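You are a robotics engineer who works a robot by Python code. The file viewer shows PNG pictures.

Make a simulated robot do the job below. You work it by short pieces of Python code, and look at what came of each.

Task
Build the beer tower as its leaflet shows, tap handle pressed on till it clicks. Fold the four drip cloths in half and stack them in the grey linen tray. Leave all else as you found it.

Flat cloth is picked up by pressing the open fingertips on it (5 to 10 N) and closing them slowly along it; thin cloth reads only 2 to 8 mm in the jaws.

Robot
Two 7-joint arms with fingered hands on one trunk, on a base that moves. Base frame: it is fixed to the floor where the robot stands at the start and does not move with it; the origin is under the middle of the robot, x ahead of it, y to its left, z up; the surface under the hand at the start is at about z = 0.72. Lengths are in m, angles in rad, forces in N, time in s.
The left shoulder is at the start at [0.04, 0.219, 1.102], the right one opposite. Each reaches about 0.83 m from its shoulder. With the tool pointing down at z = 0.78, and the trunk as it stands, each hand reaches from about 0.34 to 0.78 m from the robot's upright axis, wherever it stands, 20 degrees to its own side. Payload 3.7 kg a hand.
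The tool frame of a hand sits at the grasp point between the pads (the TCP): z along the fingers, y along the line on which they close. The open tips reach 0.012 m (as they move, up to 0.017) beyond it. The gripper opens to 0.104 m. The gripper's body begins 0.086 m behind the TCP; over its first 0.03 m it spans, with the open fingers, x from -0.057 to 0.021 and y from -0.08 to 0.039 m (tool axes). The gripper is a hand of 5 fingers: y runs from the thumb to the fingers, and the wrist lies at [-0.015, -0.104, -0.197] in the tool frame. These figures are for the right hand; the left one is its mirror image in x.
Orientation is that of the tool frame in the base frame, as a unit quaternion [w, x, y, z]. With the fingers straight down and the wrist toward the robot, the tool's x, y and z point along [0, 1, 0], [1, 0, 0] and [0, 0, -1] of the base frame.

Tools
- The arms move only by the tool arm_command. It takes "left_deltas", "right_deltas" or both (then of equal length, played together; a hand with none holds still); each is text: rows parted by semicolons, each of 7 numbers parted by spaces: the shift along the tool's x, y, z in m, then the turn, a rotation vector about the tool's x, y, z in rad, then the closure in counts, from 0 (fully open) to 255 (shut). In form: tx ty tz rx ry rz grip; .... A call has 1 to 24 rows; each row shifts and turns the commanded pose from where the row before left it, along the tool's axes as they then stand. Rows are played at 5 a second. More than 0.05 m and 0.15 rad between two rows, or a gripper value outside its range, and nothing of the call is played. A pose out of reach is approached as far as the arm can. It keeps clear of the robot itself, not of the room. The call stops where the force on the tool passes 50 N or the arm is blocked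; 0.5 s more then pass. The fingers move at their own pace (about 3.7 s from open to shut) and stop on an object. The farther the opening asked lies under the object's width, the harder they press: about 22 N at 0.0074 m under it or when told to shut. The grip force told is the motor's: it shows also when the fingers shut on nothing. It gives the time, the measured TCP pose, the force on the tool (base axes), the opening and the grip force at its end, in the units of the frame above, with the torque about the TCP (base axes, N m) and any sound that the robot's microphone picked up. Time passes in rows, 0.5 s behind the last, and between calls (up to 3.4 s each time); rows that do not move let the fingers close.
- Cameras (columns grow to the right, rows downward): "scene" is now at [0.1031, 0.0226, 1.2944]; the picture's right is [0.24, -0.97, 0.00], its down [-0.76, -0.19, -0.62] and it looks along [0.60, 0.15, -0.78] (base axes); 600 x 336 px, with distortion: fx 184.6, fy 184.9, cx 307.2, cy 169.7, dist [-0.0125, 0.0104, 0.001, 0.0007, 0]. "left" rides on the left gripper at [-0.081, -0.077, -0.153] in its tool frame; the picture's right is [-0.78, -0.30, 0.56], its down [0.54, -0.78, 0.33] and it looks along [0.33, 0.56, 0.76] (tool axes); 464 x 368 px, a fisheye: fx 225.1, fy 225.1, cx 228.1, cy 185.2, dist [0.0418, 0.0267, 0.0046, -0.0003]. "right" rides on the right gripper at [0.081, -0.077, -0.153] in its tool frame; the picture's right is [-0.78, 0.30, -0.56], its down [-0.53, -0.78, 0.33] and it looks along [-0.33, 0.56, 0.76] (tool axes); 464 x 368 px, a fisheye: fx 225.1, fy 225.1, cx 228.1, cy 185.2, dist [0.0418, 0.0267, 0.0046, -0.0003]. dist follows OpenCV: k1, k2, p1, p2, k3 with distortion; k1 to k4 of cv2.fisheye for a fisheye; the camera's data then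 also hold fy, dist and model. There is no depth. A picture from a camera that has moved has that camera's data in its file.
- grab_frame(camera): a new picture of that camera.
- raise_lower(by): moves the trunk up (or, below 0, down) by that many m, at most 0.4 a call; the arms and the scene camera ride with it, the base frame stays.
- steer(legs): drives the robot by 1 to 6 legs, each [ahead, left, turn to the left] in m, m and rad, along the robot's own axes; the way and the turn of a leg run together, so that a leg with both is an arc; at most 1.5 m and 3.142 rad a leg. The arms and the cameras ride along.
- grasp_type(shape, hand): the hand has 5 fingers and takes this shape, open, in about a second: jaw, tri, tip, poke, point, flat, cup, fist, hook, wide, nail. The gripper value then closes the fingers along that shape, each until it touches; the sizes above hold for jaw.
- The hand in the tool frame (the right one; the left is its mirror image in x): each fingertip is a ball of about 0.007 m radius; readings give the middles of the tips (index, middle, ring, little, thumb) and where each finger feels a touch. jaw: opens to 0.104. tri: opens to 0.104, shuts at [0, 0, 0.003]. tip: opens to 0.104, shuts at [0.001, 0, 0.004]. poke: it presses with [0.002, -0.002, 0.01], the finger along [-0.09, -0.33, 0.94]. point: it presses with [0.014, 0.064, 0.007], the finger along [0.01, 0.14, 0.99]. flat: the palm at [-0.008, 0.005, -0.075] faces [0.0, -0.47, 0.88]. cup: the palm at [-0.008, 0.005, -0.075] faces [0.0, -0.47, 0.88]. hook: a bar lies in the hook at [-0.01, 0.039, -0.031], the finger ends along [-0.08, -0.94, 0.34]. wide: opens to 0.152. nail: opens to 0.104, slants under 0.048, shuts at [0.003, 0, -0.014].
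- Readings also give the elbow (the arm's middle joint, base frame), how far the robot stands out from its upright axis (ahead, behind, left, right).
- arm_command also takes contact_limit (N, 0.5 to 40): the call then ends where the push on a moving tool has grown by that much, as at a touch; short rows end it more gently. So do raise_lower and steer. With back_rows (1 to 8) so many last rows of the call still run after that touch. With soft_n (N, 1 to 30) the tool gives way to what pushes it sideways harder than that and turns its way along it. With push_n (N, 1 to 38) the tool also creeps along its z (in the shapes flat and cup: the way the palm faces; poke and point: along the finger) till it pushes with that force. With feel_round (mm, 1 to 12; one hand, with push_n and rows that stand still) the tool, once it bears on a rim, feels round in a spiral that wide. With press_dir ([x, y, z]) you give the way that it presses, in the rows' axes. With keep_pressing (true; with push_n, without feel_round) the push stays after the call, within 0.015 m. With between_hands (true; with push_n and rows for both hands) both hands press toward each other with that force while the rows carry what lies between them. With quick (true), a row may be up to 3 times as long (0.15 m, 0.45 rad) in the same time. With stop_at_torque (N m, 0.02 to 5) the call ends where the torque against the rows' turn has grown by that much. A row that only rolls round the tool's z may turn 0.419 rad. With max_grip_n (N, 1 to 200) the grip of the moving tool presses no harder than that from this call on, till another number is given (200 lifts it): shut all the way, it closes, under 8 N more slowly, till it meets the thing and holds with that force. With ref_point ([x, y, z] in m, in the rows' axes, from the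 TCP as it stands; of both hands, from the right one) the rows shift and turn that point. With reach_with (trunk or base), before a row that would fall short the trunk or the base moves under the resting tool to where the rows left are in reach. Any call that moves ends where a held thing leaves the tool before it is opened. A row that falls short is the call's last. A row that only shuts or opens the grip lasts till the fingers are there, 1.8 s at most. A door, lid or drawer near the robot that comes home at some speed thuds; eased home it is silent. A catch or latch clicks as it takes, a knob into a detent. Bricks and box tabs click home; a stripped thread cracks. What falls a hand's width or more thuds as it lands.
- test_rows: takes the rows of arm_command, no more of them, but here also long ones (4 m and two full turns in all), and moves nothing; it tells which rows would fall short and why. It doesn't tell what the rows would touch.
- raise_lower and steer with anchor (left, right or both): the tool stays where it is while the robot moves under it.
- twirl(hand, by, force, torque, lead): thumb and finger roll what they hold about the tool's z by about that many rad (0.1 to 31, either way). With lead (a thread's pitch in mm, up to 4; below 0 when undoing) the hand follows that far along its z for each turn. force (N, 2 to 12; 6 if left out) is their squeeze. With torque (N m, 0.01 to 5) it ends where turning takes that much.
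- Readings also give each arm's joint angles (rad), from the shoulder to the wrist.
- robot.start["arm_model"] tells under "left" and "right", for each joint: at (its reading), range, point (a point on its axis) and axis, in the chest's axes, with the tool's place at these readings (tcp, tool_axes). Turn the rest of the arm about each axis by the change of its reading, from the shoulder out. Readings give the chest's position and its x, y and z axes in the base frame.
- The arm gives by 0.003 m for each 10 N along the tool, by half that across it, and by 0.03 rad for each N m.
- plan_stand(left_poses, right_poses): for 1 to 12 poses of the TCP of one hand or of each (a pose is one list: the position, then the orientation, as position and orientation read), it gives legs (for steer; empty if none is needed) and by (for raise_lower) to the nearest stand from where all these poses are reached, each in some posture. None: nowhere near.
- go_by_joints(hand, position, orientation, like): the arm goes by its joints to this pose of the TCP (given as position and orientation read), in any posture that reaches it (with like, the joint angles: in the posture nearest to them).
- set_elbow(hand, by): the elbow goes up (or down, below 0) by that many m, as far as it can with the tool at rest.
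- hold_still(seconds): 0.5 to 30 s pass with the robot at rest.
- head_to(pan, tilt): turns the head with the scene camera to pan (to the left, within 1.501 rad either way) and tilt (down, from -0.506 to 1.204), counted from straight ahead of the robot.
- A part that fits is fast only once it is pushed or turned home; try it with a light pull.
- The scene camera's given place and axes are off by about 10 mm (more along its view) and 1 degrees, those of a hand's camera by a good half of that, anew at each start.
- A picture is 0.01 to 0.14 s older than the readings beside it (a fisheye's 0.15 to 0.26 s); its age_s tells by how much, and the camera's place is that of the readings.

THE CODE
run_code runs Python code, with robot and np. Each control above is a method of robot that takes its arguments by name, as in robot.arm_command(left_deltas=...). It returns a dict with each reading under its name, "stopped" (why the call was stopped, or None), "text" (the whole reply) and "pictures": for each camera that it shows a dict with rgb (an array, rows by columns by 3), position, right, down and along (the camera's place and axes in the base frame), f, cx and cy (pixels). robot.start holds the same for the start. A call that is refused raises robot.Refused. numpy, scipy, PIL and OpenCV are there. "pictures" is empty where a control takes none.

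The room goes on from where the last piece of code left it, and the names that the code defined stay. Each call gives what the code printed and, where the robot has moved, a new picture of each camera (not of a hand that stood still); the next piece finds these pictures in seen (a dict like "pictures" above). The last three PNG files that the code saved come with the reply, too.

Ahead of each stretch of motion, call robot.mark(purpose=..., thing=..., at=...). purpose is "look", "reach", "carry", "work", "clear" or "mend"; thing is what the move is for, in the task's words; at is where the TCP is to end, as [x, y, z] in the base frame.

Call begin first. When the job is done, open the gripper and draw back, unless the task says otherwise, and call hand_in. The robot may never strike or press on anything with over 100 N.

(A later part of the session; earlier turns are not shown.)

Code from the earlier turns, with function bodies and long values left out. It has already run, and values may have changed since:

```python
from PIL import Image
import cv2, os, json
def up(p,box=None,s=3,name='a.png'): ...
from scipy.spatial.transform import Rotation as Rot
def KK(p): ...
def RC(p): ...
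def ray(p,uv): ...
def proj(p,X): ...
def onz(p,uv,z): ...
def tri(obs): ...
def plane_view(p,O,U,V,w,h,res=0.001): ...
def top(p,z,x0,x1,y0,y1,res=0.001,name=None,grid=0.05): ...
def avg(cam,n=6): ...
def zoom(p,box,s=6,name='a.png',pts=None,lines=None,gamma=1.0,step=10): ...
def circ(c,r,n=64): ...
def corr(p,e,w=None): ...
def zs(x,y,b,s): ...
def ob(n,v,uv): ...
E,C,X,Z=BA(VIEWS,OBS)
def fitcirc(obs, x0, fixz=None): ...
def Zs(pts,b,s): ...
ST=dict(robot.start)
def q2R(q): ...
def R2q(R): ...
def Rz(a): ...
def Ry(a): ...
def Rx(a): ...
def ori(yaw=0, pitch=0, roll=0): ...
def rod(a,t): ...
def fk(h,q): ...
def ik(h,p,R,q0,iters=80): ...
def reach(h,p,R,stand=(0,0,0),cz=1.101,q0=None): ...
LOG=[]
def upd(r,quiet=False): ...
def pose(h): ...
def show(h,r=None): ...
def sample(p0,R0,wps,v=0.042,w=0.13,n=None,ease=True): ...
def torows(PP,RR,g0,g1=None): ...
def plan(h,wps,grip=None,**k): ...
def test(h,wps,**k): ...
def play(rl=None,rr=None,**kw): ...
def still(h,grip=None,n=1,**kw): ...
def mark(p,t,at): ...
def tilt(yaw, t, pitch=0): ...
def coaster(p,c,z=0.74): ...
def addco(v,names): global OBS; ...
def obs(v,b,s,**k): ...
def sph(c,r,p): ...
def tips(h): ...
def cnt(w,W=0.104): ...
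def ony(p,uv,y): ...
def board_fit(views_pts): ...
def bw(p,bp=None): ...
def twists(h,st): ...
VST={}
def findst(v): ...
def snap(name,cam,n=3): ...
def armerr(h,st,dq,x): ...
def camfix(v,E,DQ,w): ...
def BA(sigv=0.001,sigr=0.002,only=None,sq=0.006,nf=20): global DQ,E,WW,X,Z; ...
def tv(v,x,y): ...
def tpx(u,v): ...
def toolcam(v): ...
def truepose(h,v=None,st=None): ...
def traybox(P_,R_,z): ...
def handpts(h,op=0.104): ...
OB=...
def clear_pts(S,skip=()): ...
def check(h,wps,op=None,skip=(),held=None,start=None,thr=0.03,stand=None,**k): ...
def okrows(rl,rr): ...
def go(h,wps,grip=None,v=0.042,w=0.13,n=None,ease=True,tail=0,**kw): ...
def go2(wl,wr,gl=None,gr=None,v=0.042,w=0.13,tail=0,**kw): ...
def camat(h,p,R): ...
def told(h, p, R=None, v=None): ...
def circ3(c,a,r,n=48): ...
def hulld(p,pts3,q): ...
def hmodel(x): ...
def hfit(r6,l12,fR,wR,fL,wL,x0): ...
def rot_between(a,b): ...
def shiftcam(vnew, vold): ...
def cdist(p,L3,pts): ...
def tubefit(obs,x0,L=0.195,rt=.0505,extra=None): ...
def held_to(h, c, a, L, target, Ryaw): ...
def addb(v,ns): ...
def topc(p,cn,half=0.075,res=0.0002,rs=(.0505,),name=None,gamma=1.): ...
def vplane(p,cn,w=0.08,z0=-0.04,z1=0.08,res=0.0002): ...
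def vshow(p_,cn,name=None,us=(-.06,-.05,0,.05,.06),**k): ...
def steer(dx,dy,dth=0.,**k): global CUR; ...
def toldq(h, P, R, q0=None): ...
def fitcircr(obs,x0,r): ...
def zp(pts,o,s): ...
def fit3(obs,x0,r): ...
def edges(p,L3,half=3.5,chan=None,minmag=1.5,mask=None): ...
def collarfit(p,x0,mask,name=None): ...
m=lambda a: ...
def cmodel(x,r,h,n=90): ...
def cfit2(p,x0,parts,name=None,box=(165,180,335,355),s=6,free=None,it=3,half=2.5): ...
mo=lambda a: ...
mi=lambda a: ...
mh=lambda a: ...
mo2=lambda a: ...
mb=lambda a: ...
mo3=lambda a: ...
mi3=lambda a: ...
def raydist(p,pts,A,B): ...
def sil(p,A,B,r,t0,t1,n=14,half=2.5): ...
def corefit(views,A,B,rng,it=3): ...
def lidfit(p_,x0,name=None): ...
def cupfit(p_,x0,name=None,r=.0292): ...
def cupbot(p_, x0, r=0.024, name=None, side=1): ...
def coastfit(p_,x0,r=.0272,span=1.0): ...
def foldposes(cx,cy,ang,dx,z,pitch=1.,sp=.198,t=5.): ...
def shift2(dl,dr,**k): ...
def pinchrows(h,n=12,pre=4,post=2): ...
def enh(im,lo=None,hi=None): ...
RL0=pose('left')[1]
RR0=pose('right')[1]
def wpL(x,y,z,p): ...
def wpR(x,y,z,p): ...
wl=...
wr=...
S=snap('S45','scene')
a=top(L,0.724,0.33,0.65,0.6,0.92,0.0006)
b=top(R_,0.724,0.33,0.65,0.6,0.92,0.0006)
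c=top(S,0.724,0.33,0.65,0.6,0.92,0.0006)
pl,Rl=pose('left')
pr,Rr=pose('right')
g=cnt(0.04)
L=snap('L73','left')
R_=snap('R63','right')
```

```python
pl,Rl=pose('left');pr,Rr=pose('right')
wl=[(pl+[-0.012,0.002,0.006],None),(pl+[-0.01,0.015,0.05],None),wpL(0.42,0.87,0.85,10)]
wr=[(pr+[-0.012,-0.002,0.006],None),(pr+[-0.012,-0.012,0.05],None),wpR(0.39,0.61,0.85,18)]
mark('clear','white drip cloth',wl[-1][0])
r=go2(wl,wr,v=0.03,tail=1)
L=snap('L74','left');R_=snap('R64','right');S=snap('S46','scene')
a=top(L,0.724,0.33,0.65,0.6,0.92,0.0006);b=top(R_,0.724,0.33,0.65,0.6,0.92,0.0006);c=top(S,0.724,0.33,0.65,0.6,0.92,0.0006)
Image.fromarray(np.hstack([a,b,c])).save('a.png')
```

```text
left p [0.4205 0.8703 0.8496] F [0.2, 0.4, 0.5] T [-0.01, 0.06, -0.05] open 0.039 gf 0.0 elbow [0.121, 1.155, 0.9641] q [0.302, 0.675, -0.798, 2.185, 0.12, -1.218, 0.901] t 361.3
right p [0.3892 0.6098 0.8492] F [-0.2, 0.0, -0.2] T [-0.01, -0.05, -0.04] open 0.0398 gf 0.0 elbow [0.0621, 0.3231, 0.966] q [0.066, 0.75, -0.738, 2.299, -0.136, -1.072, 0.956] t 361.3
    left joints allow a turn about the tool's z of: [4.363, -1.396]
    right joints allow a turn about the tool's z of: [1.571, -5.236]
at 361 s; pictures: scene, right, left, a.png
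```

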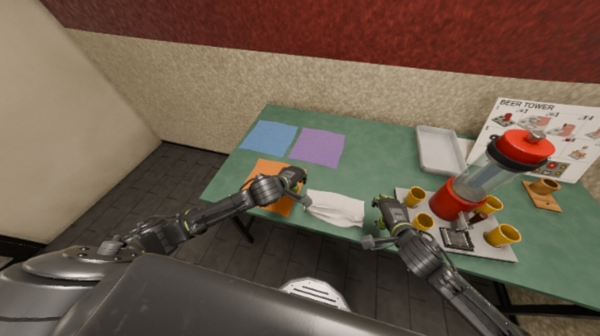

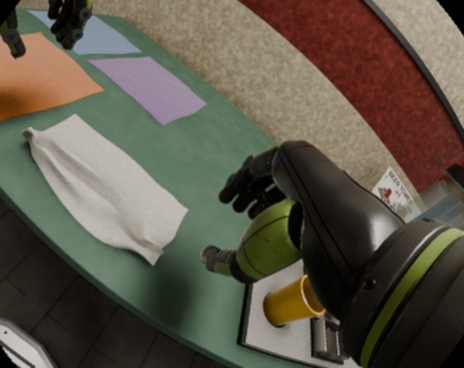

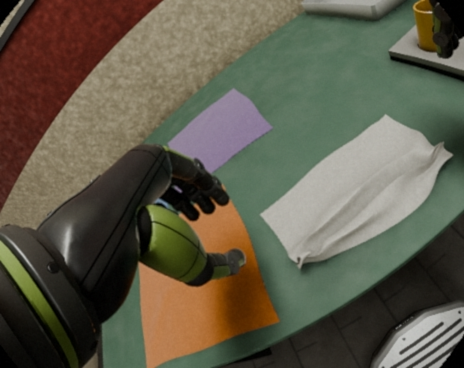

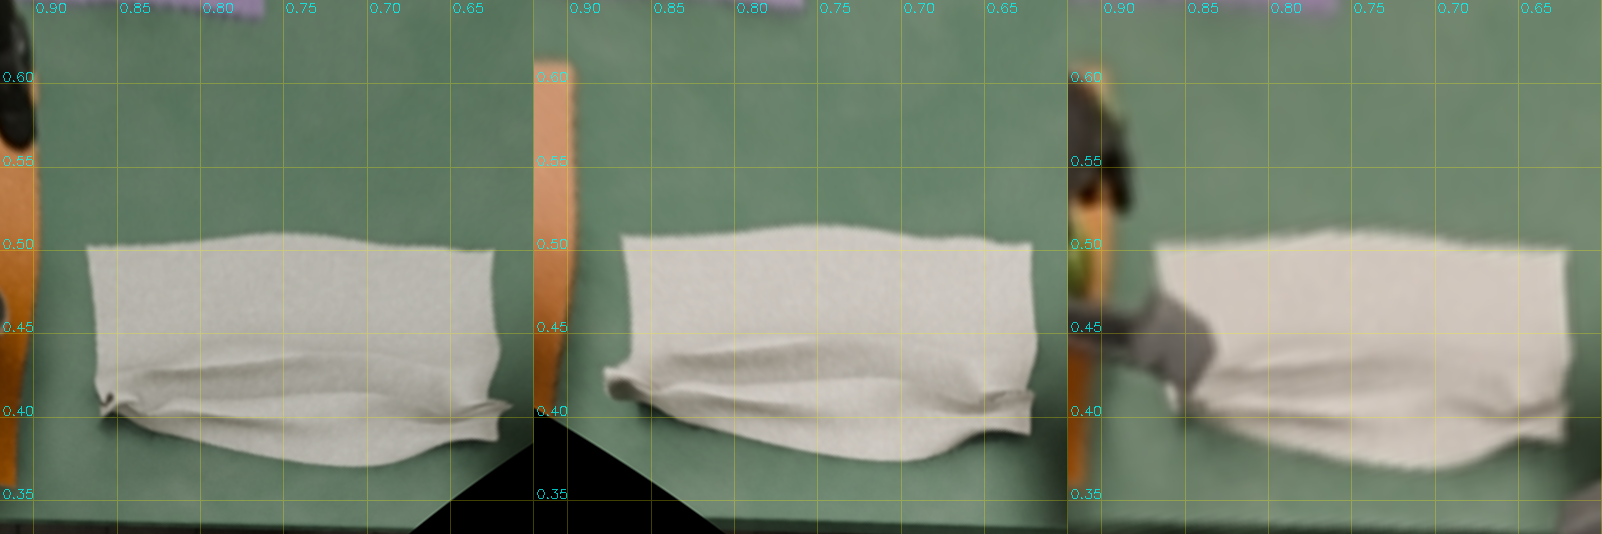

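```python
L=snap('L74','left',6);R_=snap('R64','right',6)
zoom(L,(250,100,464,280),5,'a.png',gamma=1.3)
zoom(R_,(10,100,210,280),5,'b.png',gamma=1.3)
```

```text
at 361 s; pictures: a.png, b.png
```

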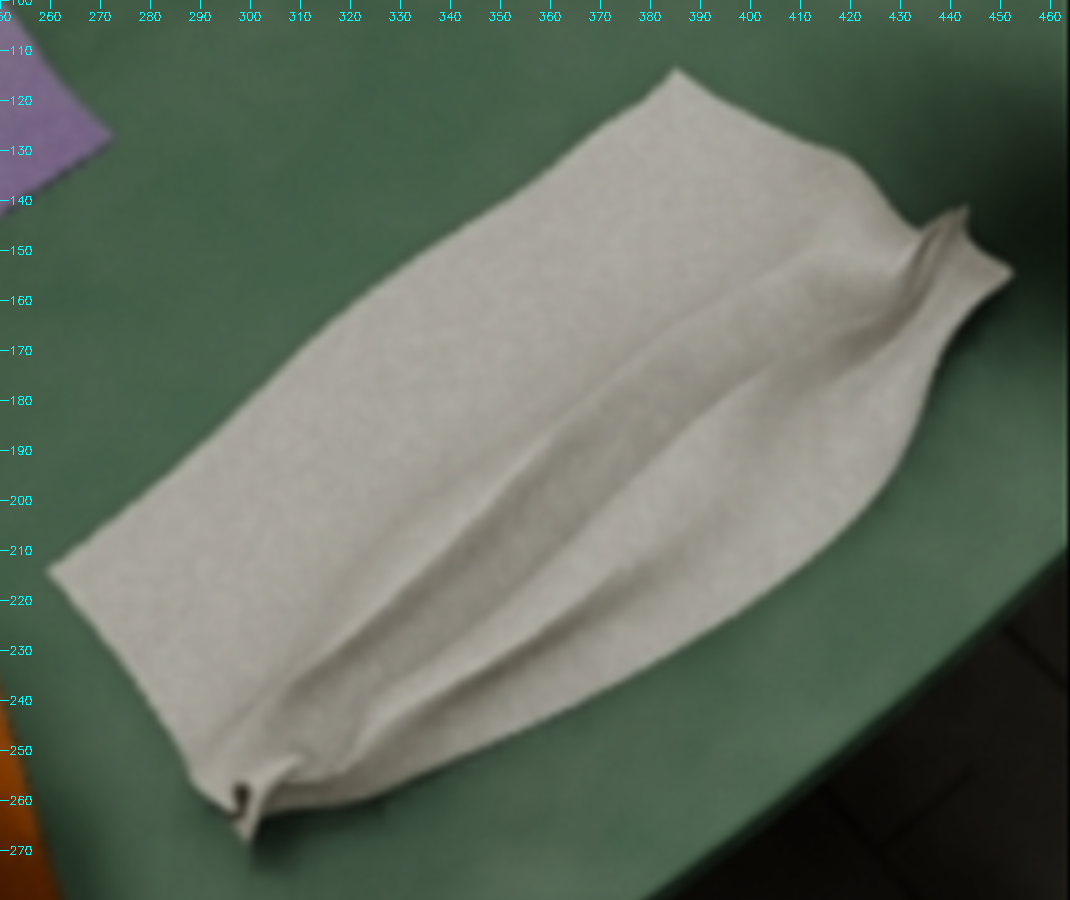

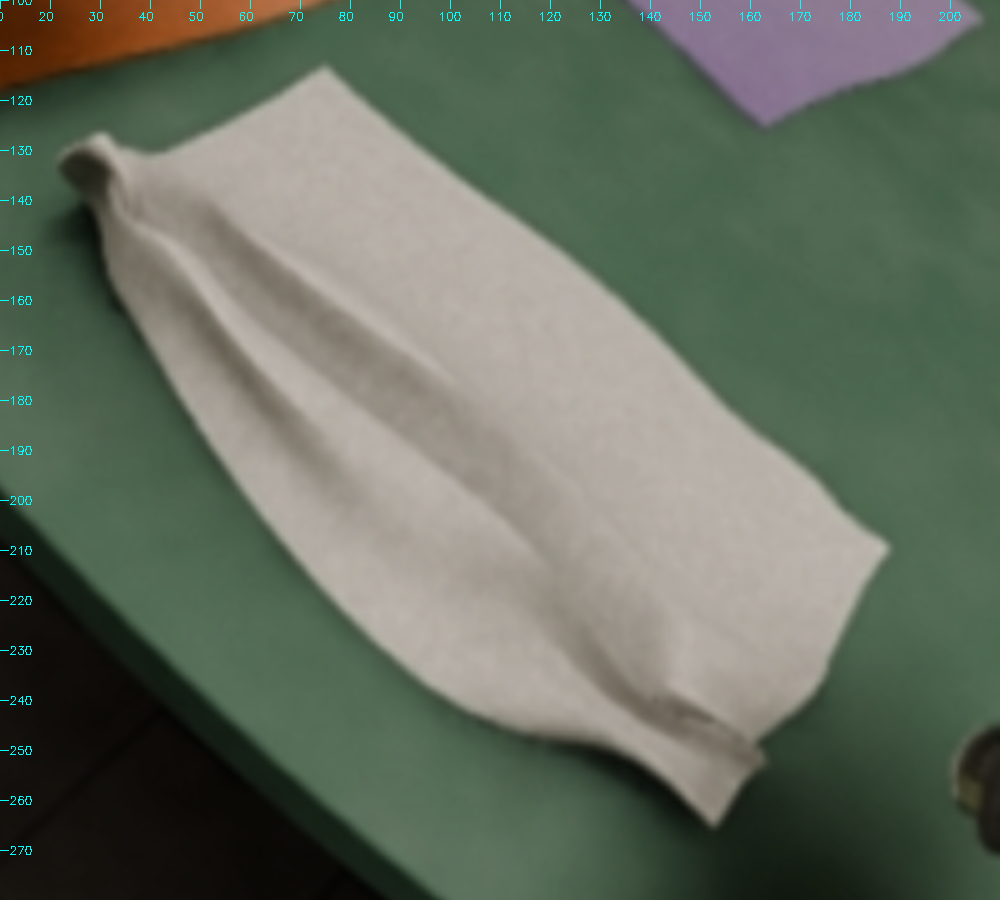

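```python
print(OB.keys())
RP=Rz(-95.5)@ori(0,.3)@Ry(-5)
pp,Rp=toldq('left',np.array([0.443,0.789,0.735]),RP)[:2];print(pp)
wl=[(pp+[0,0.01,0.075],Rp),(pp+[0,0,0.03],Rp)]
e=check('left',wl,op=0.104);test('left',wl)
PARK=np.array([0.30,-0.38,0.96]);RPARK=ori(10,30)
x,y,th=ST['robot x, y, heading']
wr=[(PARK+[x,y,0],RPARK)]
e2=check('right',wr,thr=0.08);test('right',wr)
print(ST['chest position'],[ (k,ST[k]) for k in ST if 'stand' in k or 'out' in k])
```

```text
(h, c, a, L, target, Ryaw)
dict_keys(['tube', 'holder', 'base', 'table', 'tap0', 'tap1', 'tap2', 'tap3', 'handle', 'collar', 'knob', 'lid', 'cupA', 'cupD', 'cupB', 'cupC'])
[0.4408 0.7864 0.7339]
left n 22 ik err 0.0 q [ 0.85  0.4  -1.18  1.24  1.55 -1.13 -1.08] elbow [0.263 1.074 1.015] {}
15 every row is in reach
left fingertips at the last pose, as now bent (base frame): [[0.432, 0.761, 0.76], [0.449, 0.759, 0.759], [0.466, 0.756, 0.762], [0.482, 0.754, 0.772], [0.444, 0.815, 0.761]]
right n 15 ik err 0.0086 q [ 0.49  2.08 -1.54  2.42 -1.37 -0.65  2.72] elbow [-0.032  0.241  1.325] {}
9 every row is in reach
right fingertips at the last pose, as now bent (base frame): [[0.313, 0.378, 0.97], [0.316, 0.361, 0.97], [0.317, 0.345, 0.973], [0.315, 0.329, 0.985], [0.267, 0.364, 0.943]]
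[-0.0073, 0.7489, 1.2045] [('stands out', [0.49, 0.31, 0.48, 0.5]), ("left joints allow a turn about the tool's z of", [4.363, -1.396]), ('left hand out of reach, approached as far as the arm can', 'row 5 (row 5: joint 4 at its end (1 is at the shoulder); short by 0.003 m and 0.0 rad)'), ("right joints allow a turn about the tool's z of", [1.571, -5.236])]
at 361 s; pictures: scene
```

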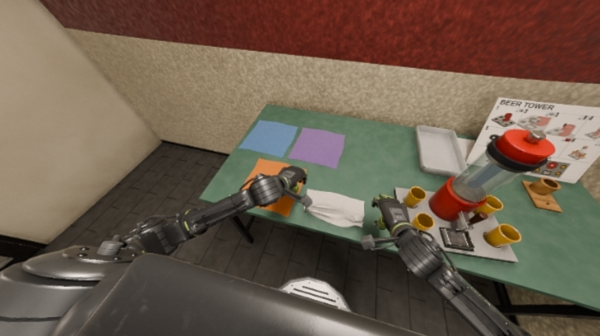

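```python
print(onz(S,[(522,181),(549,181),(561,212),(536,207)],0.73).round(3), onz(S,[(547,186)],0.78).round(3))
zoom(S,(480,150,600,260),7,'a.png')
for P_,R__ in [((0.31,-0.48,0.93),ori(-25,55)),((0.33,-0.44,0.93),ori(-15,55)),((0.34,-0.42,0.95),ori(-10,65))]:
    wr=[(np.array(P_)+[x,y,0],R__)]
    e2=check('right',wr,thr=0.08);test('right',wr)
```

```text
[[ 0.764 -0.051  0.73 ]
 [ 0.791 -0.16   0.73 ]
 [ 0.632 -0.123  0.73 ]
 [ 0.633 -0.045  0.73 ]] [ 0.71  -0.073  0.78 ]
right n 19 ik err 0.0 q [-0.19  1.66 -1.16  2.2  -1.08 -1.67  2.56] elbow [0.042 0.21  1.212] {'hand-cupC': (0.07, 5)}
11 every row is in reach
right fingertips at the last pose, as now bent (base frame): [[0.318, 0.265, 0.95], [0.311, 0.25, 0.95], [0.302, 0.236, 0.951], [0.287, 0.226, 0.96], [0.287, 0.273, 0.905]]
right n 17 ik err 0.0 q [-0.28  1.65 -1.04  2.2  -1.2  -1.56  2.54] elbow [0.044 0.21  1.209] {'hand-cupC': (0.072, 5)}
10 every row is in reach
right fingertips at the last pose, as now bent (base frame): [[0.339, 0.309, 0.95], [0.335, 0.292, 0.95], [0.328, 0.277, 0.951], [0.315, 0.264, 0.96], [0.306, 0.311, 0.905]]
right n 16 ik err 0.0 q [-0.38  1.58 -0.91  2.14 -1.39 -1.61  2.53] elbow [0.038 0.211 1.186] {'hand-cupC': (0.079, 8)}
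9 every row is in reach
right fingertips at the last pose, as now bent (base frame): [[0.345, 0.331, 0.973], [0.342, 0.314, 0.973], [0.336, 0.299, 0.974], [0.323, 0.285, 0.981], [0.32, 0.329, 0.923]]
at 361 s; pictures: scene, a.png
```

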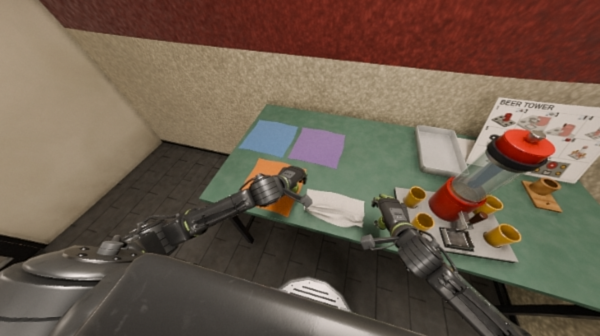

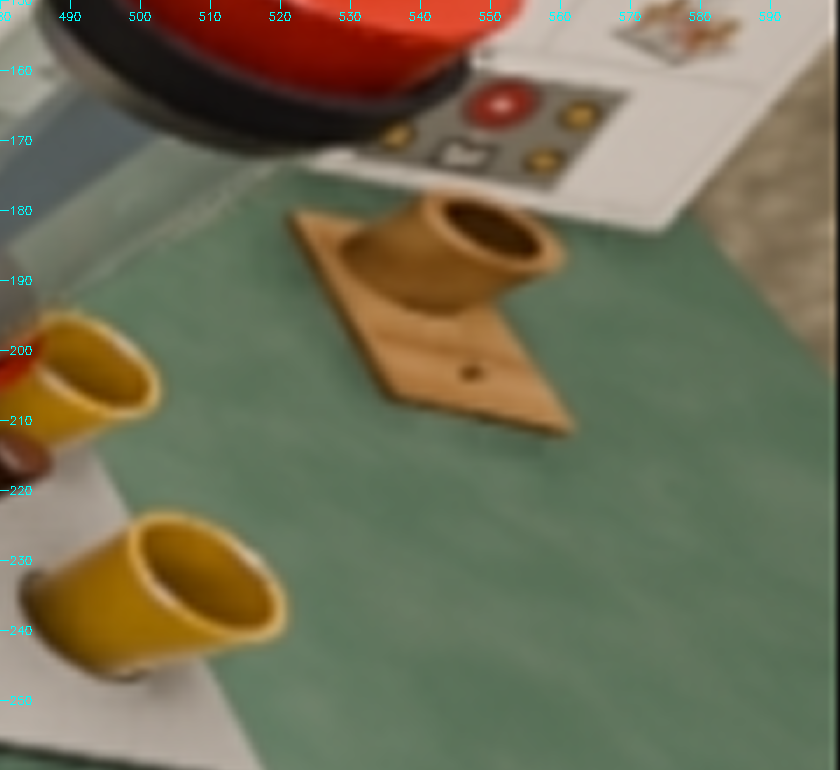

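```python
xs=[(r['robot x, y, heading'],r.get('stands out')) for r in LOG if 'robot x, y, heading' in r]
u=[]
for a,b in xs:
    if not u or np.abs(np.array(a)-u[-1][0]).max()>0.02: u.append((a,b))
print(u)
print(np.min([b for a,b in xs if b],0), robot.start.get('stands out'))
out=[]
for n,c in C.items():
    if n not in VST: continue
    x_,y_,th_=VST[n]['robot x, y, heading']
    P=np.array([x_,y_,0.72])+Rz(np.degrees(th_))@[-0.05,0,0]
    d=P-c['position'];d/=np.linalg.norm(d);ang=np.degrees(np.arccos(d@c['along']))
    out.append((round(ang),n))
print(sorted(out)[:12])
```

```text
[([-0.0017, -0.0007, 0.002], [0.63, 0.32, 0.58, 0.36]), ([0.0696, 0.2388, 0.004], [0.63, 0.32, 0.58, 0.36]), ([0.2099, 0.2903, 0.002], [0.57, 0.31, 0.53, 0.5]), ([0.247, 0.421, 0.001], [0.78, 0.31, 0.42, 0.6]), ([0.0053, 0.3027, 0.003], [0.71, 0.31, 0.47, 0.6]), ([-0.0096, 0.7478, 0.001], [0.55, 0.31, 0.54, 0.6])]
[0.39 0.31 0.36 0.32] [0.63, 0.38, 0.58, 0.36]
[(49, 'S14'), (49, 'S15'), (49, 'S16'), (49, 'S17'), (49, 'S18'), (49, 'S19'), (49, 'S20'), (49, 'S21'), (49, 'S22'), (49, 'S23'), (49, 'S24'), (49, 'S25')]
at 361 s; pictures: none, as the robot has not moved
```

```python
o=[a for a in sorted(out) if a[1][0]!='S'][:8];print(o)
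ims=[]
for a,n in o[:6]:
    im=C[n]['rgb'].astype(np.uint8).copy();im=(255*(im/255.)**0.7).astype(np.uint8);cv2.putText(im,n,(200,20),0,0.6,(0,255,255),1);ims.append(im)
Image.fromarray(np.vstack([np.hstack(ims[:3]),np.hstack(ims[3:6])])).save('a.png')
```

```text
[(53, 'L51'), (54, 'L48'), (54, 'L49'), (54, 'L50'), (55, 'L43'), (55, 'R34'), (56, 'L40'), (56, 'L41')]
at 361 s; pictures: a.png
```

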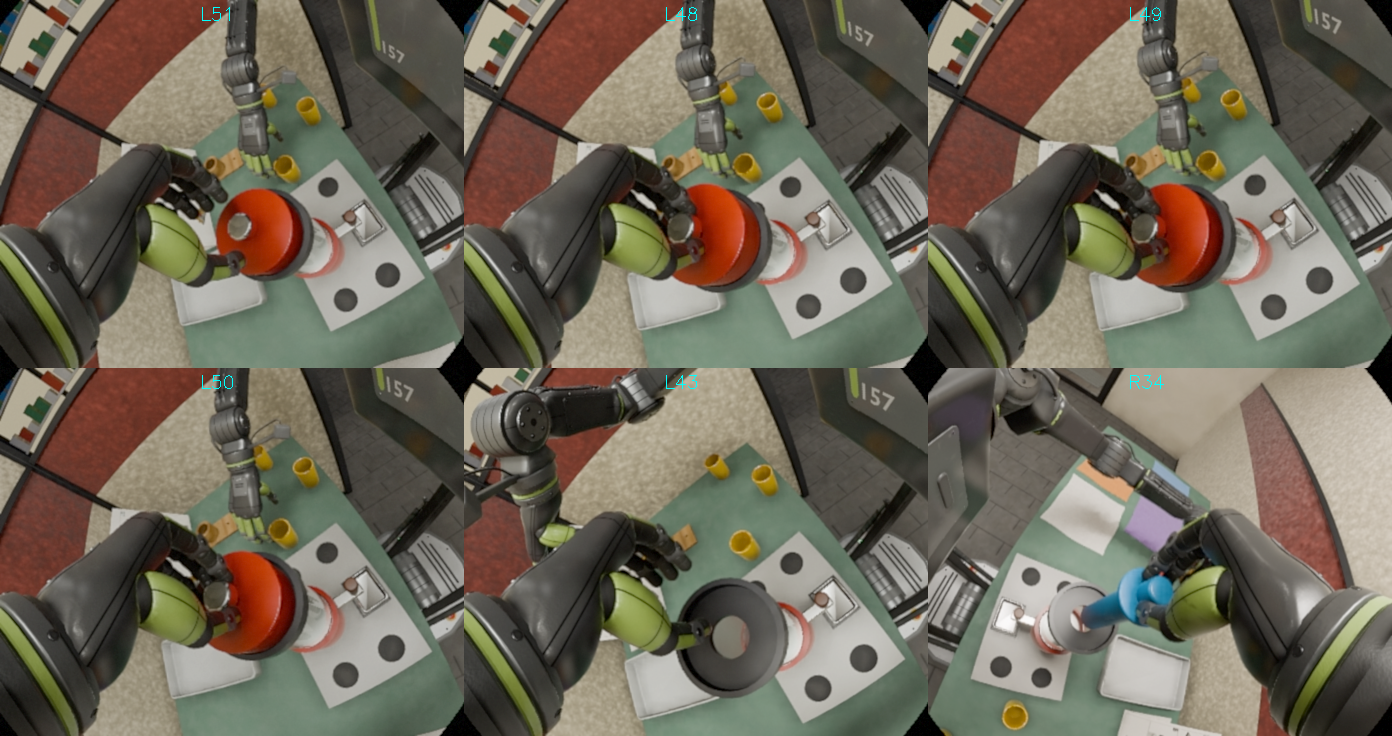

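```python
c=C['L51'];st=VST['L51'];print(st['robot x, y, heading'],st['chest position'])
for uv in [(432,135),(395,112),(362,68)]:
    d=ray(c,uv)[0]
    for yy in(-0.1,0,0.1):
        t=(st['robot x, y, heading'][1]+yy-c['position'][1])/d[1];print(uv,yy,(c['position']+t*d-np.array(st['chest position'])).round(3))
cz=1.2045
for stand in [(0.22,0.53,-50),(0.22,0.50,-50),(0.20,0.50,-55),(0.24,0.50,-45)]:
    Rb=Rz(stand[2]);cp=np.array([stand[0],stand[1],cz])
    p0=np.array([0.95,0.30,0.93]);R0=ori(-10,15)
    q0=np.array([0.9,0.5,-0.6,1.3,0.3,-1.0,0.5])
    q,e=ik('left',Rb.T@(p0-cp),Rb.T@R0,q0,200)
    print(stand,q.round(2),round(e,4))
    wl=[(np.array([0.985,0.283,0.87]),ori(-7,15)),(np.array([0.90,0.283,0.80]),ori(-7,12)),(np.array([0.81,0.283,0.745]),ori(-7,0))]
    check('left',wl,start=(p0,R0,q),stand=(stand[0],stand[1],stand[2],cz),thr=0.1,op=0.104)
    x,y,th=ST['robot x, y, heading'];pr,Rr=pose('right')
    p1=np.array([stand[0],stand[1],0])+Rb@(pr-[x,y,0])
    check('right',[(p1+[0,0,0.001],Rb@Rr)],start=(p1,Rb@Rr,np.array(ST['right_joint angles'])),stand=(stand[0],stand[1],stand[2],cz),thr=0.12)
print([j['range'] for j in robot.start['arm_model']['left']['joints']] if 'joints' in robot.start['arm_model']['left'] else robot.start['arm_model']['left']['range'])
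```

```text
[0.2099, 0.2903, 0.002] [0.2107, 0.2893, 1.2044]
(432, 135) -0.1 [-0.103 -0.099 -0.524]
(432, 135) 0 [ 0.062  0.001 -0.223]
(432, 135) 0.1 [0.226 0.101 0.079]
(395, 112) -0.1 [ 0.047 -0.099 -0.289]
(395, 112) 0 [ 0.14   0.001 -0.1  ]
(395, 112) 0.1 [0.233 0.101 0.089]
(362, 68) -0.1 [ 0.109 -0.099 -0.133]
(362, 68) 0 [ 0.172  0.001 -0.018]
(362, 68) 0.1 [0.236 0.101 0.096]
(0.22, 0.53, -50) [ 0.76  0.57 -0.46  1.33  0.03 -1.31  0.93] 0.0
left n 15 ik err 0.0 q [ 0.51  0.36 -0.52  1.27 -0.05 -1.31  1.16] elbow [0.596 0.582 0.953] {'hand-tube': (0.073, 15), 'hand-base': (0.087, 15), 'hand-table': (0.01, 15), 'arm-tube': (0.054, 15), 'arm-base': (0.074, 15), 'arm-collar': (0.09, 15)}
right n 1 ik err 0.0 q [ 0.08  0.74 -0.74  2.29 -0.13 -1.08  0.95] elbow [-0.058  0.202  0.963] {'hand-table': (0.109, 0), 'hand-handle': (0.117, 0), 'hand-cupB': (0.051, 0)}
(0.22, 0.5, -50) [ 0.69  0.65 -0.43  1.43  0.08 -1.32  0.93] 0.0
left n 15 ik err 0.0 q [ 0.44  0.43 -0.49  1.38 -0.02 -1.32  1.16] elbow [0.597 0.582 0.949] {'hand-tube': (0.074, 15), 'hand-base': (0.088, 15), 'hand-table': (0.011, 15), 'arm-tube': (0.054, 15), 'arm-base': (0.073, 15), 'arm-collar': (0.091, 15)}
right n 1 ik err 0.0 q [ 0.08  0.74 -0.74  2.29 -0.13 -1.08  0.95] elbow [-0.058  0.172  0.963] {'hand-table': (0.109, 0), 'hand-cupB': (0.07, 0)}
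(0.2, 0.5, -55) [ 0.63  0.76 -0.36  1.43  0.13 -1.29  0.95] 0.0
left n 15 ik err 0.0 q [ 0.39  0.54 -0.43  1.4   0.04 -1.3   1.18] elbow [0.598 0.582 0.956] {'hand-tube': (0.074, 15), 'hand-base': (0.088, 15), 'hand-table': (0.011, 15), 'arm-tube': (0.055, 15), 'arm-base': (0.075, 15), 'arm-collar': (0.09, 15)}
right n 1 ik err 0.0 q [ 0.08  0.74 -0.74  2.29 -0.13 -1.08  0.95] elbow [-0.106  0.197  0.963] {'hand-cupB': (0.113, 0)}
(0.24, 0.5, -45) [ 0.75  0.53 -0.49  1.42  0.03 -1.34  0.93] 0.0
left n 15 ik err 0.0 q [ 0.48  0.34 -0.57  1.35 -0.06 -1.34  1.16] elbow [0.599 0.583 0.945] {'hand-tube': (0.073, 15), 'hand-base': (0.087, 15), 'hand-table': (0.01, 15), 'arm-tube': (0.055, 15), 'arm-base': (0.073, 15), 'arm-collar': (0.092, 15), 'arm-cupD': (0.099, 15)}
right n 1 ik err 0.0 q [ 0.08  0.74 -0.74  2.29 -0.13 -1.08  0.95] elbow [-0.008  0.149  0.963] {'hand-tube': (0.111, 0), 'hand-table': (0.109, 0), 'hand-handle': (0.093, 0), 'hand-collar': (0.12, 1), 'hand-cupA': (0.102, 0), 'hand-cupB': (0.028, 0)}
[[-1.15192, 2.96706], [-0.40143, 2.56563], [-2.56563, 2.56563], [0.03491, 2.51327], [-2.86234, 2.86234], [-2.00713, 2.00713], [-3.00197, 3.00197]]
at 361 s; pictures: none, as the robot has not moved
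```

```python
mark('reach','white drip cloth',pp)
wl=[(pp+[0,0.012,0.075],Rp),(pp+[0,0,0.022],Rp)]
r=go('left',wl,grip=0,tail=1)
L=snap('L75','left');R_=snap('R65','right')
def tips(h):
    k=[k for k in ST if k.startswith(h) and 'fingertip' in k and 'last pose' not in k];return k
print(tips('left'),[ST[k] for k in tips('left')]);print(truepose('left','L75')[0])
a=top(L,0.724,0.33,0.60,0.6,0.92,0.0005);b=top(R_,0.724,0.33,0.60,0.6,0.92,0.0005)
Image.fromarray(np.hstack([a,b])).save('a.png')
```

```text
left p [0.4407 0.7862 0.7555] F [-0.1, -0.2, -1.1] T [-0.05, 0.01, 0.02] open 0.096 gf 0.0 elbow [0.2598, 1.072, 1.0088] q [0.836, 0.389, -1.166, 1.223, 1.538, -1.127, -1.089] t 364.9
    left joints allow a turn about the tool's z of: [1.047, -2.967]
['left_fingertips'] [[[-0.0061, 0.0592, 0.0025], [0.0115, 0.0591, 0.0039], [0.0283, 0.0587, -0.0004], [0.0429, 0.0543, -0.0177], [-0.0004, -0.0586, 0.0016]]]
[0.4426 0.7892 0.7563]
at 366 s; pictures: scene, left, a.png
```

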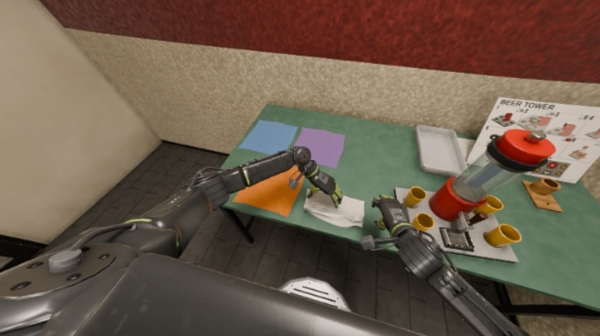

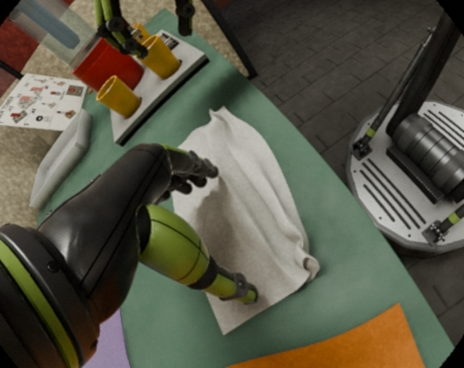

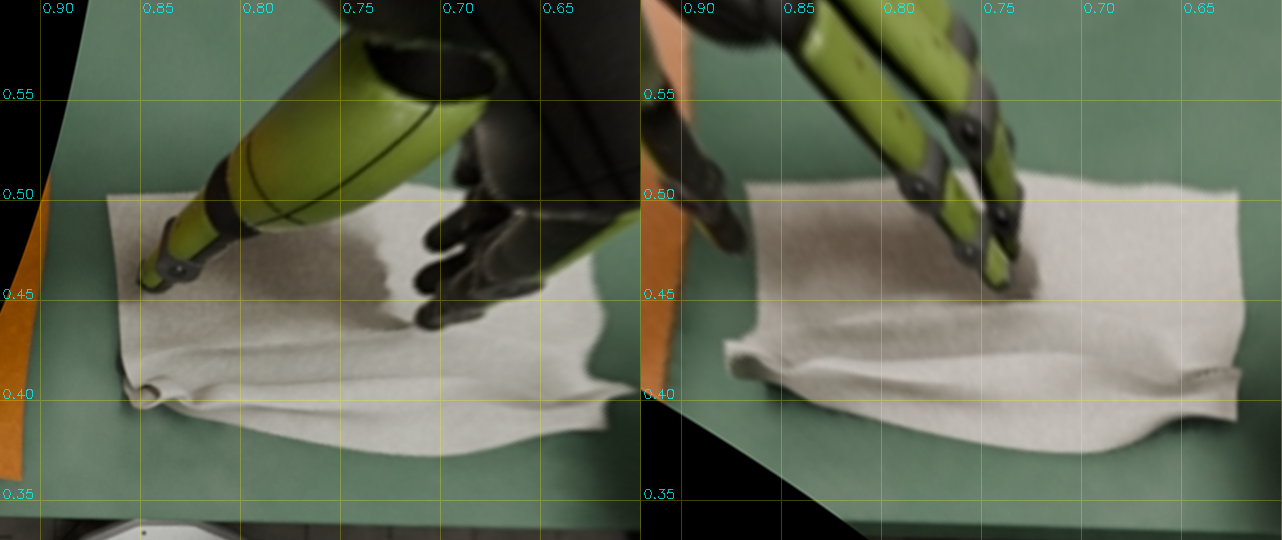

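```python
r=go('left',[(pp+[-0.004,-0.001,0.002],Rp)],v=0.012)
r=still('left',0,n=5,push_n=7)
L=snap('L76','left');R_=snap('R66','right')
Image.fromarray(np.hstack([L['rgb'],R_['rgb']]).astype(np.uint8)).resize((1392,552)).save('a.png')
print(ST.get('left_touch'),[ (k,ST[k]) for k in ST if k.startswith('left') and ('touch' in k or 'feel' in k)])
```

```text
left p [0.4373 0.7858 0.7355] F [0.0, -0.3, -1.1] T [-0.04, 0.03, 0.02] open 0.096 gf 0.1 elbow [0.2551, 1.0671, 1.002] q [0.808, 0.374, -1.169, 1.187, 1.522, -1.096, -1.126] t 369.1
    left joints allow a turn about the tool's z of: [1.047, -2.967]
left p [0.4375 0.7843 0.7293] F [-1.1, 2.2, 7.7] T [-0.25, 0.01, 0.01] open 0.0948 gf 0.1 elbow [0.2542, 1.0631, 0.999] q [0.798, 0.361, -1.164, 1.157, 1.529, -1.087, -1.155] t 370.6
    left_mean force: [-0.3, 0.87, 3.81]
    left_touch: [-, [0.015, 0.0619, 0.0105], -, -, -]
    right_mean force: [-0.46, -0.07, -0.07]
    left joints allow a turn about the tool's z of: [0.873, -2.793]
[None, [0.015, 0.0619, 0.0105], None, None, None] [('left_touch', [None, [0.015, 0.0619, 0.0105], None, None, None])]
at 371 s; pictures: scene, left, a.png
```

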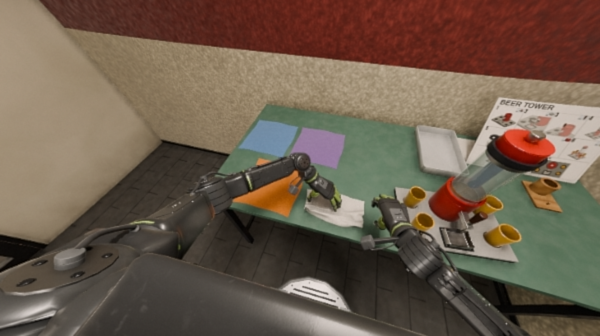

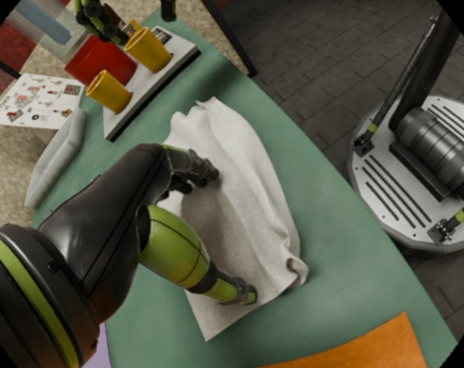

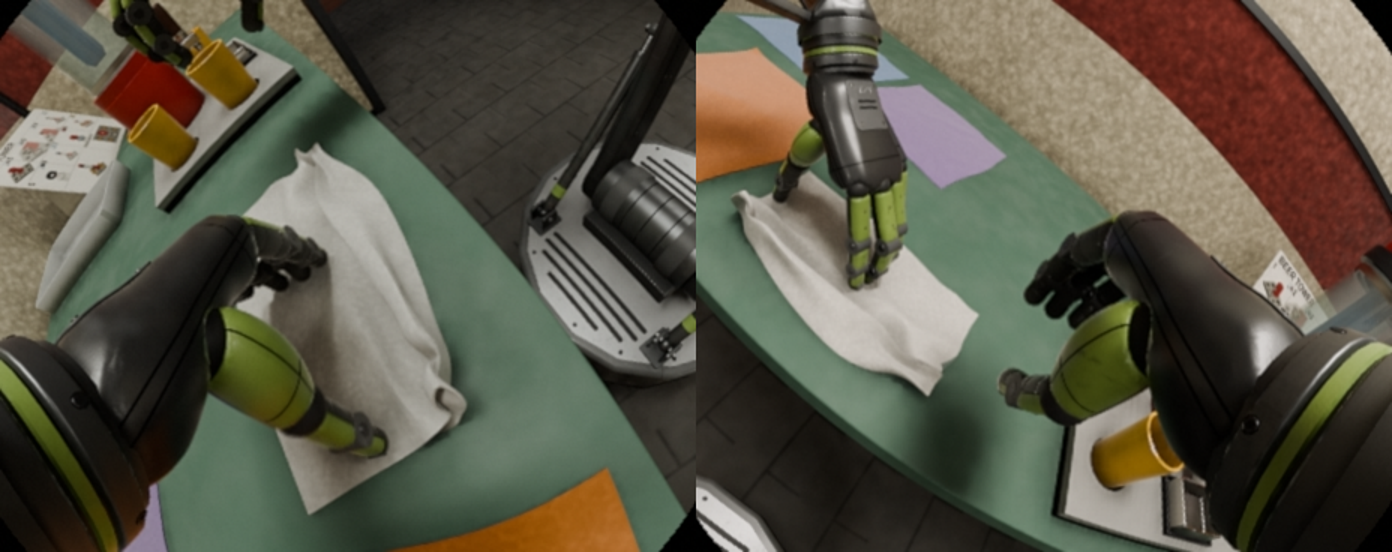

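```python
p,R=pose('left');R2=Rz(-95.5)@Ry(-1.1)@Rz(95.5)@R
rv=Rot.from_matrix(R.T@R2).as_rotvec();print(rv)
rows=['0 0 0 %.5f %.5f %.5f 0'%tuple(rv)]+['0 0 0 0 0 0 0']*2
r=play(rl=rows,push_n=7);show('left',r)
```

```text
[-0.0191  0.0001  0.0015]
left p [0.4376 0.7837 0.7295] F [-0.7, 0.0, 7.2] T [0.01, 0.01, -0.04] open 0.0915 gf 0.0 elbow [0.2539, 1.063, 0.998] q [0.796, 0.361, -1.159, 1.152, 1.539, -1.091, -1.171] t 374.2
    left_mean force: [-0.24, -0.48, 7.68]
    right_mean force: [-0.28, -0.02, -0.22]
    left joints allow a turn about the tool's z of: [0.873, -2.793]
at 374 s; pictures: scene
```

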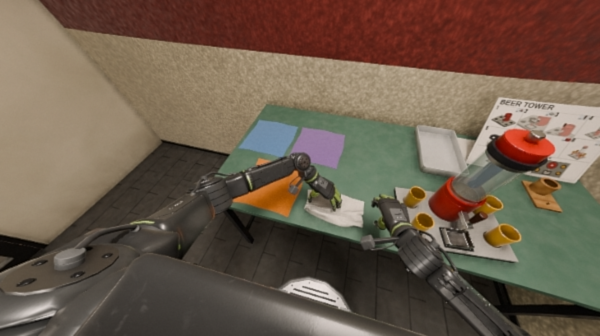

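```python
r=still('left',255,n=10,push_n=6,max_grip_n=13)
L=snap('L77','left');R_=snap('R67','right')
Image.fromarray(np.hstack([L['rgb'],R_['rgb']]).astype(np.uint8)).resize((1392,552)).save('a.png')
zoom(R_,(10,100,210,280),5,'b.png',gamma=1.0)
```

```text
left p [0.4375 0.7842 0.7311] F [-0.7, 0.5, 7.5] T [0.0, 0.04, 0.06] open 0.01 gf 13.2 elbow [0.2541, 1.0642, 0.9991] q [0.796, 0.365, -1.155, 1.159, 1.536, -1.093, -1.164] t 382.8
    left_mean force: [0.06, 1.1, 6.4]
    right_mean force: [-0.36, 0.01, -0.06]
    left joints allow a turn about the tool's z of: [0.873, -2.793]
at 383 s; pictures: scene, left, a.png, b.png
```

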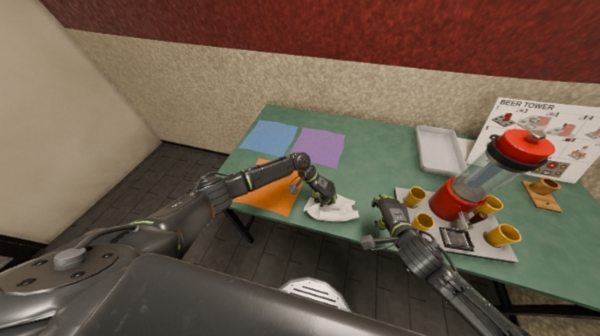

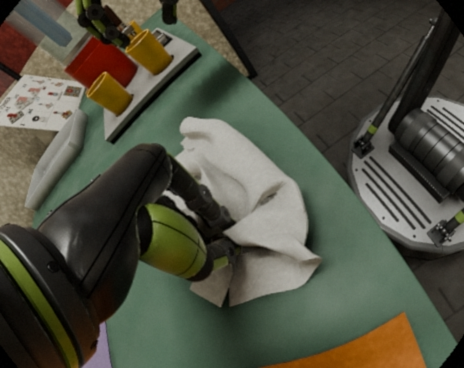

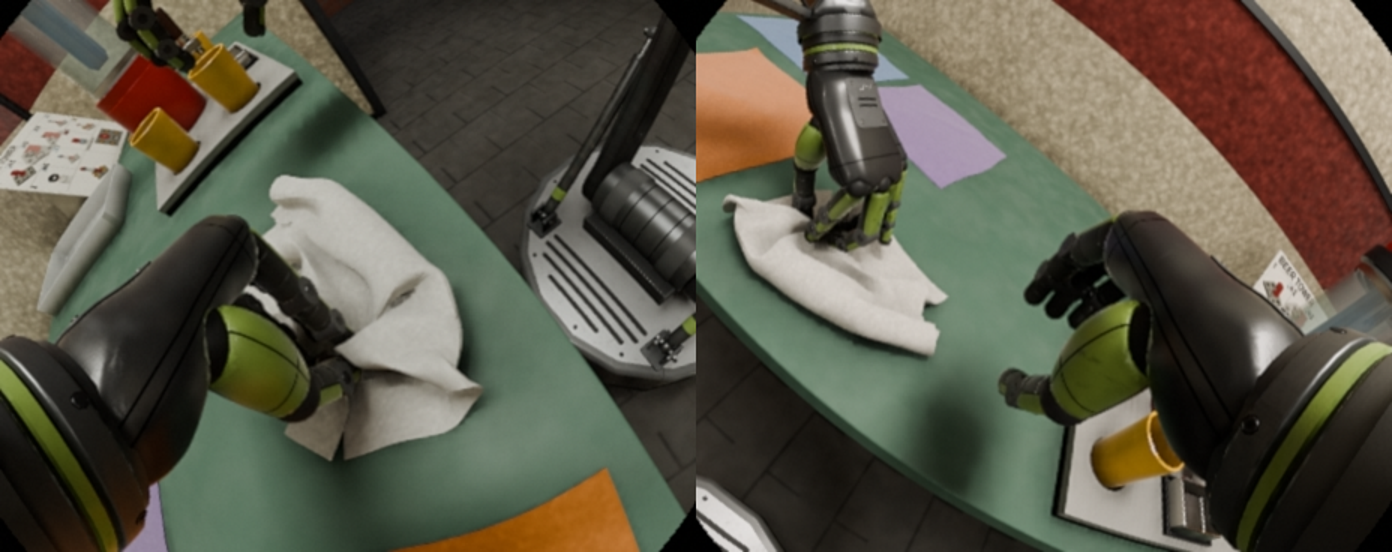

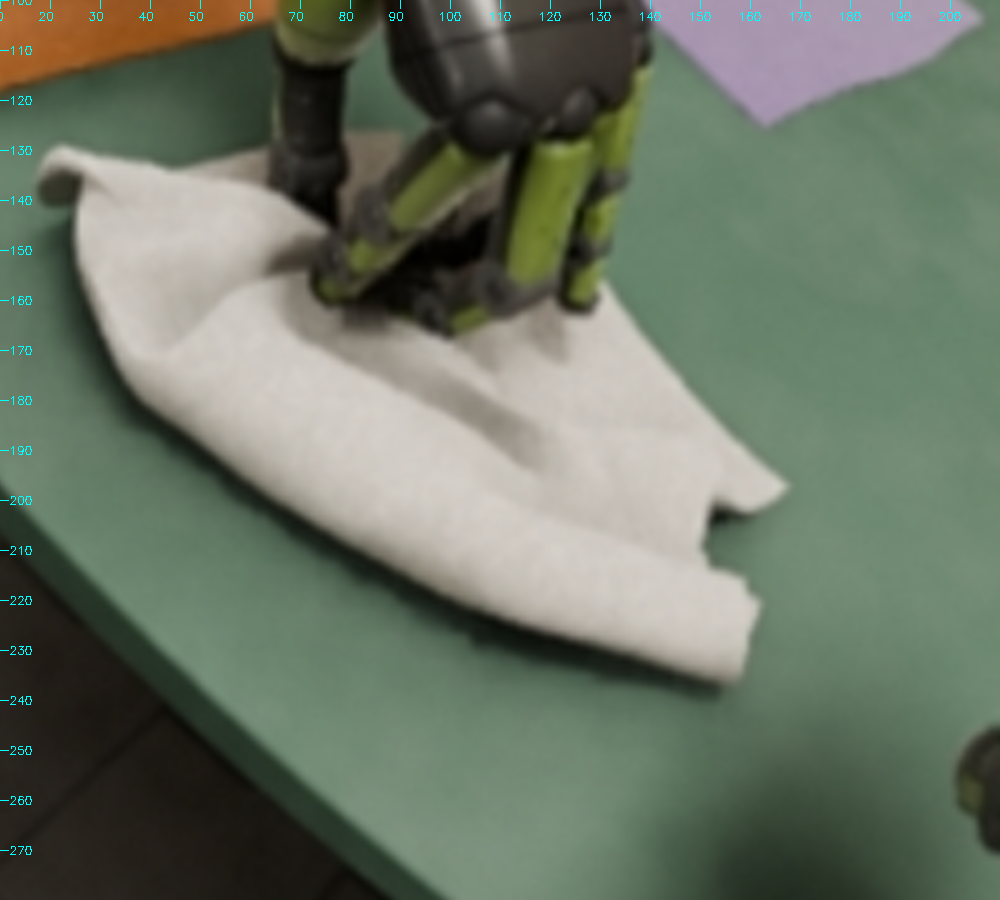

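```python
mark('mend','white drip cloth',pose('left')[0])
r=still('left',10,n=12,push_n=5)
L=snap('L78','left');R_=snap('R68','right')
Image.fromarray(np.hstack([L['rgb'],R_['rgb']]).astype(np.uint8)).resize((1392,552)).save('a.png')
zoom(R_,(10,100,210,280),5,'b.png',gamma=1.0)
```

```text
left p [0.4373 0.7844 0.7296] F [0.5, -0.4, 4.1] T [0.04, 0.01, 0.04] open 0.0953 gf 0.6 elbow [0.253, 1.064, 0.998] q [0.792, 0.365, -1.155, 1.161, 1.532, -1.089, -1.164] t 386.1
    left_mean force: [0.26, 0.46, 4.72]
    right_mean force: [-0.26, 0.05, -0.07]
    left joints allow a turn about the tool's z of: [0.873, -2.793]
at 386 s; pictures: scene, left, a.png, b.png
```

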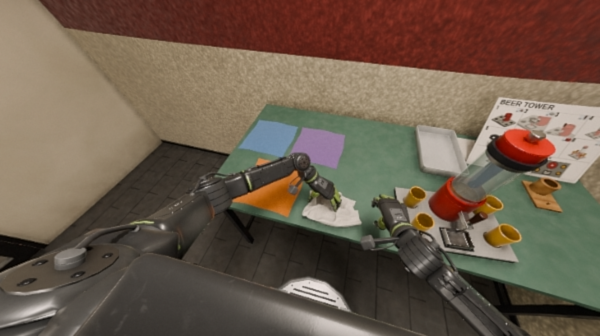

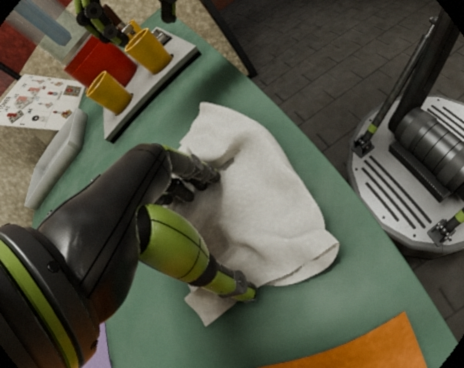

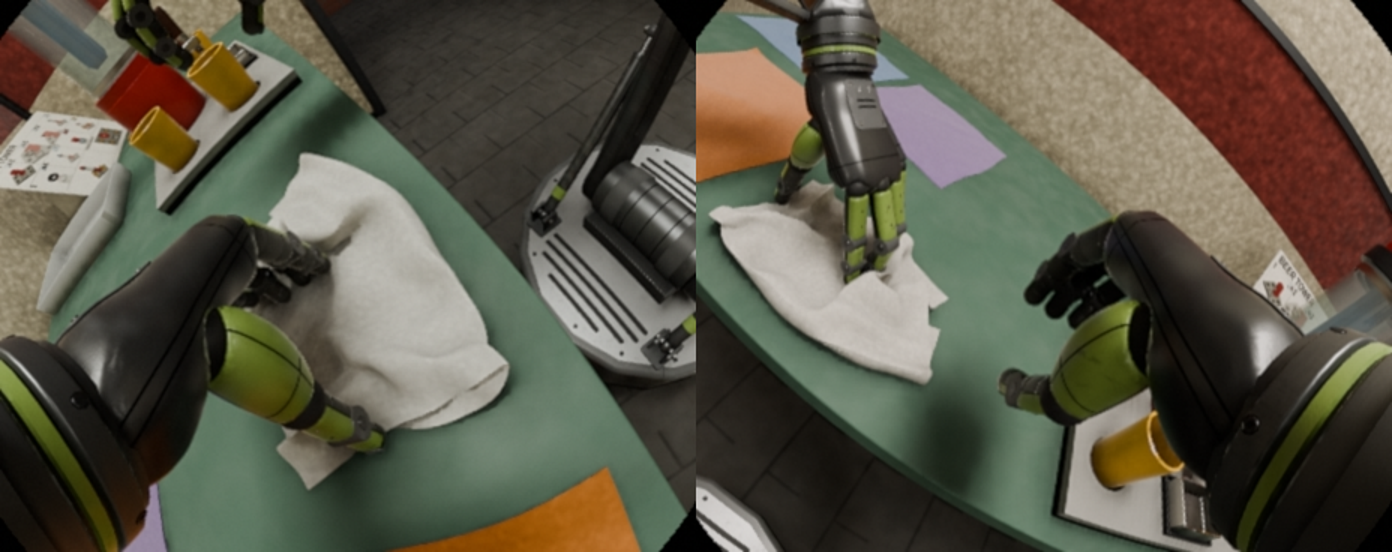

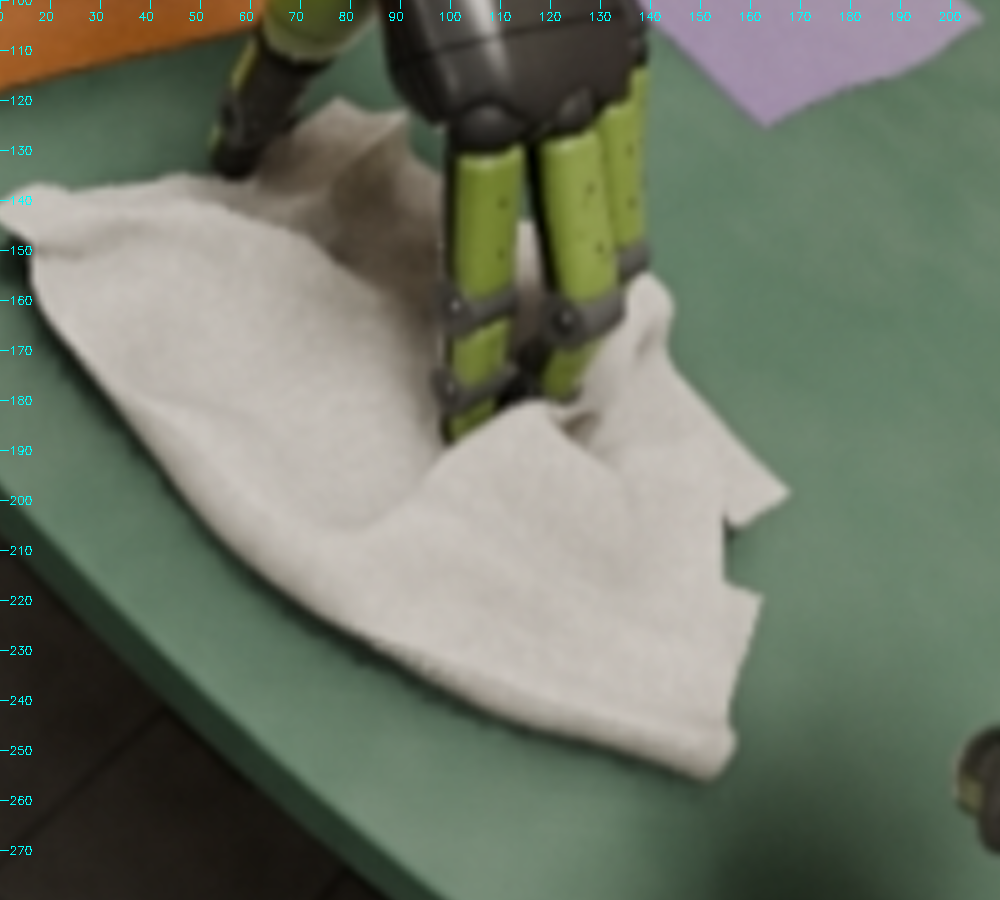

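```python
p,R=pose('left')
wl=[(p+[0,0,0.03],None),(np.array([0.45,0.87,0.86]),ori(-65,5))]
mark('clear','white drip cloth',wl[-1][0])
r=go('left',wl,grip=cnt(0.07),tail=1)
L=snap('L79','left',5);R_=snap('R69','right',5);S=snap('S47','scene')
a=top(L,0.726,0.31,0.58,0.6,0.92,0.0005);b=top(R_,0.726,0.31,0.58,0.6,0.92,0.0005)
Image.fromarray(np.hstack([a,b])).save('a.png')
zoom(R_,(0,100,200,280),5,'b.png',gamma=1.2)
```

```text
STOPPED: stopped in row 3 (left hand): the held thing left the tool; the commanded pose is now the measured one
left p [0.4371 0.7921 0.7877] F [0.1, 0.1, -1.2] T [-0.11, 0.03, 0.01] open 0.081 gf 0.0 elbow [0.2458, 1.1021, 1.0118] q [0.81, 0.492, -1.121, 1.429, 1.466, -1.072, -0.881] t 387.0
    left joints allow a turn about the tool's z of: [2.269, -2.618]
    stopped in row 3 (left hand): the held thing left the tool; the commanded pose is now the measured one
at 387 s; pictures: scene, left, a.png, b.png
```

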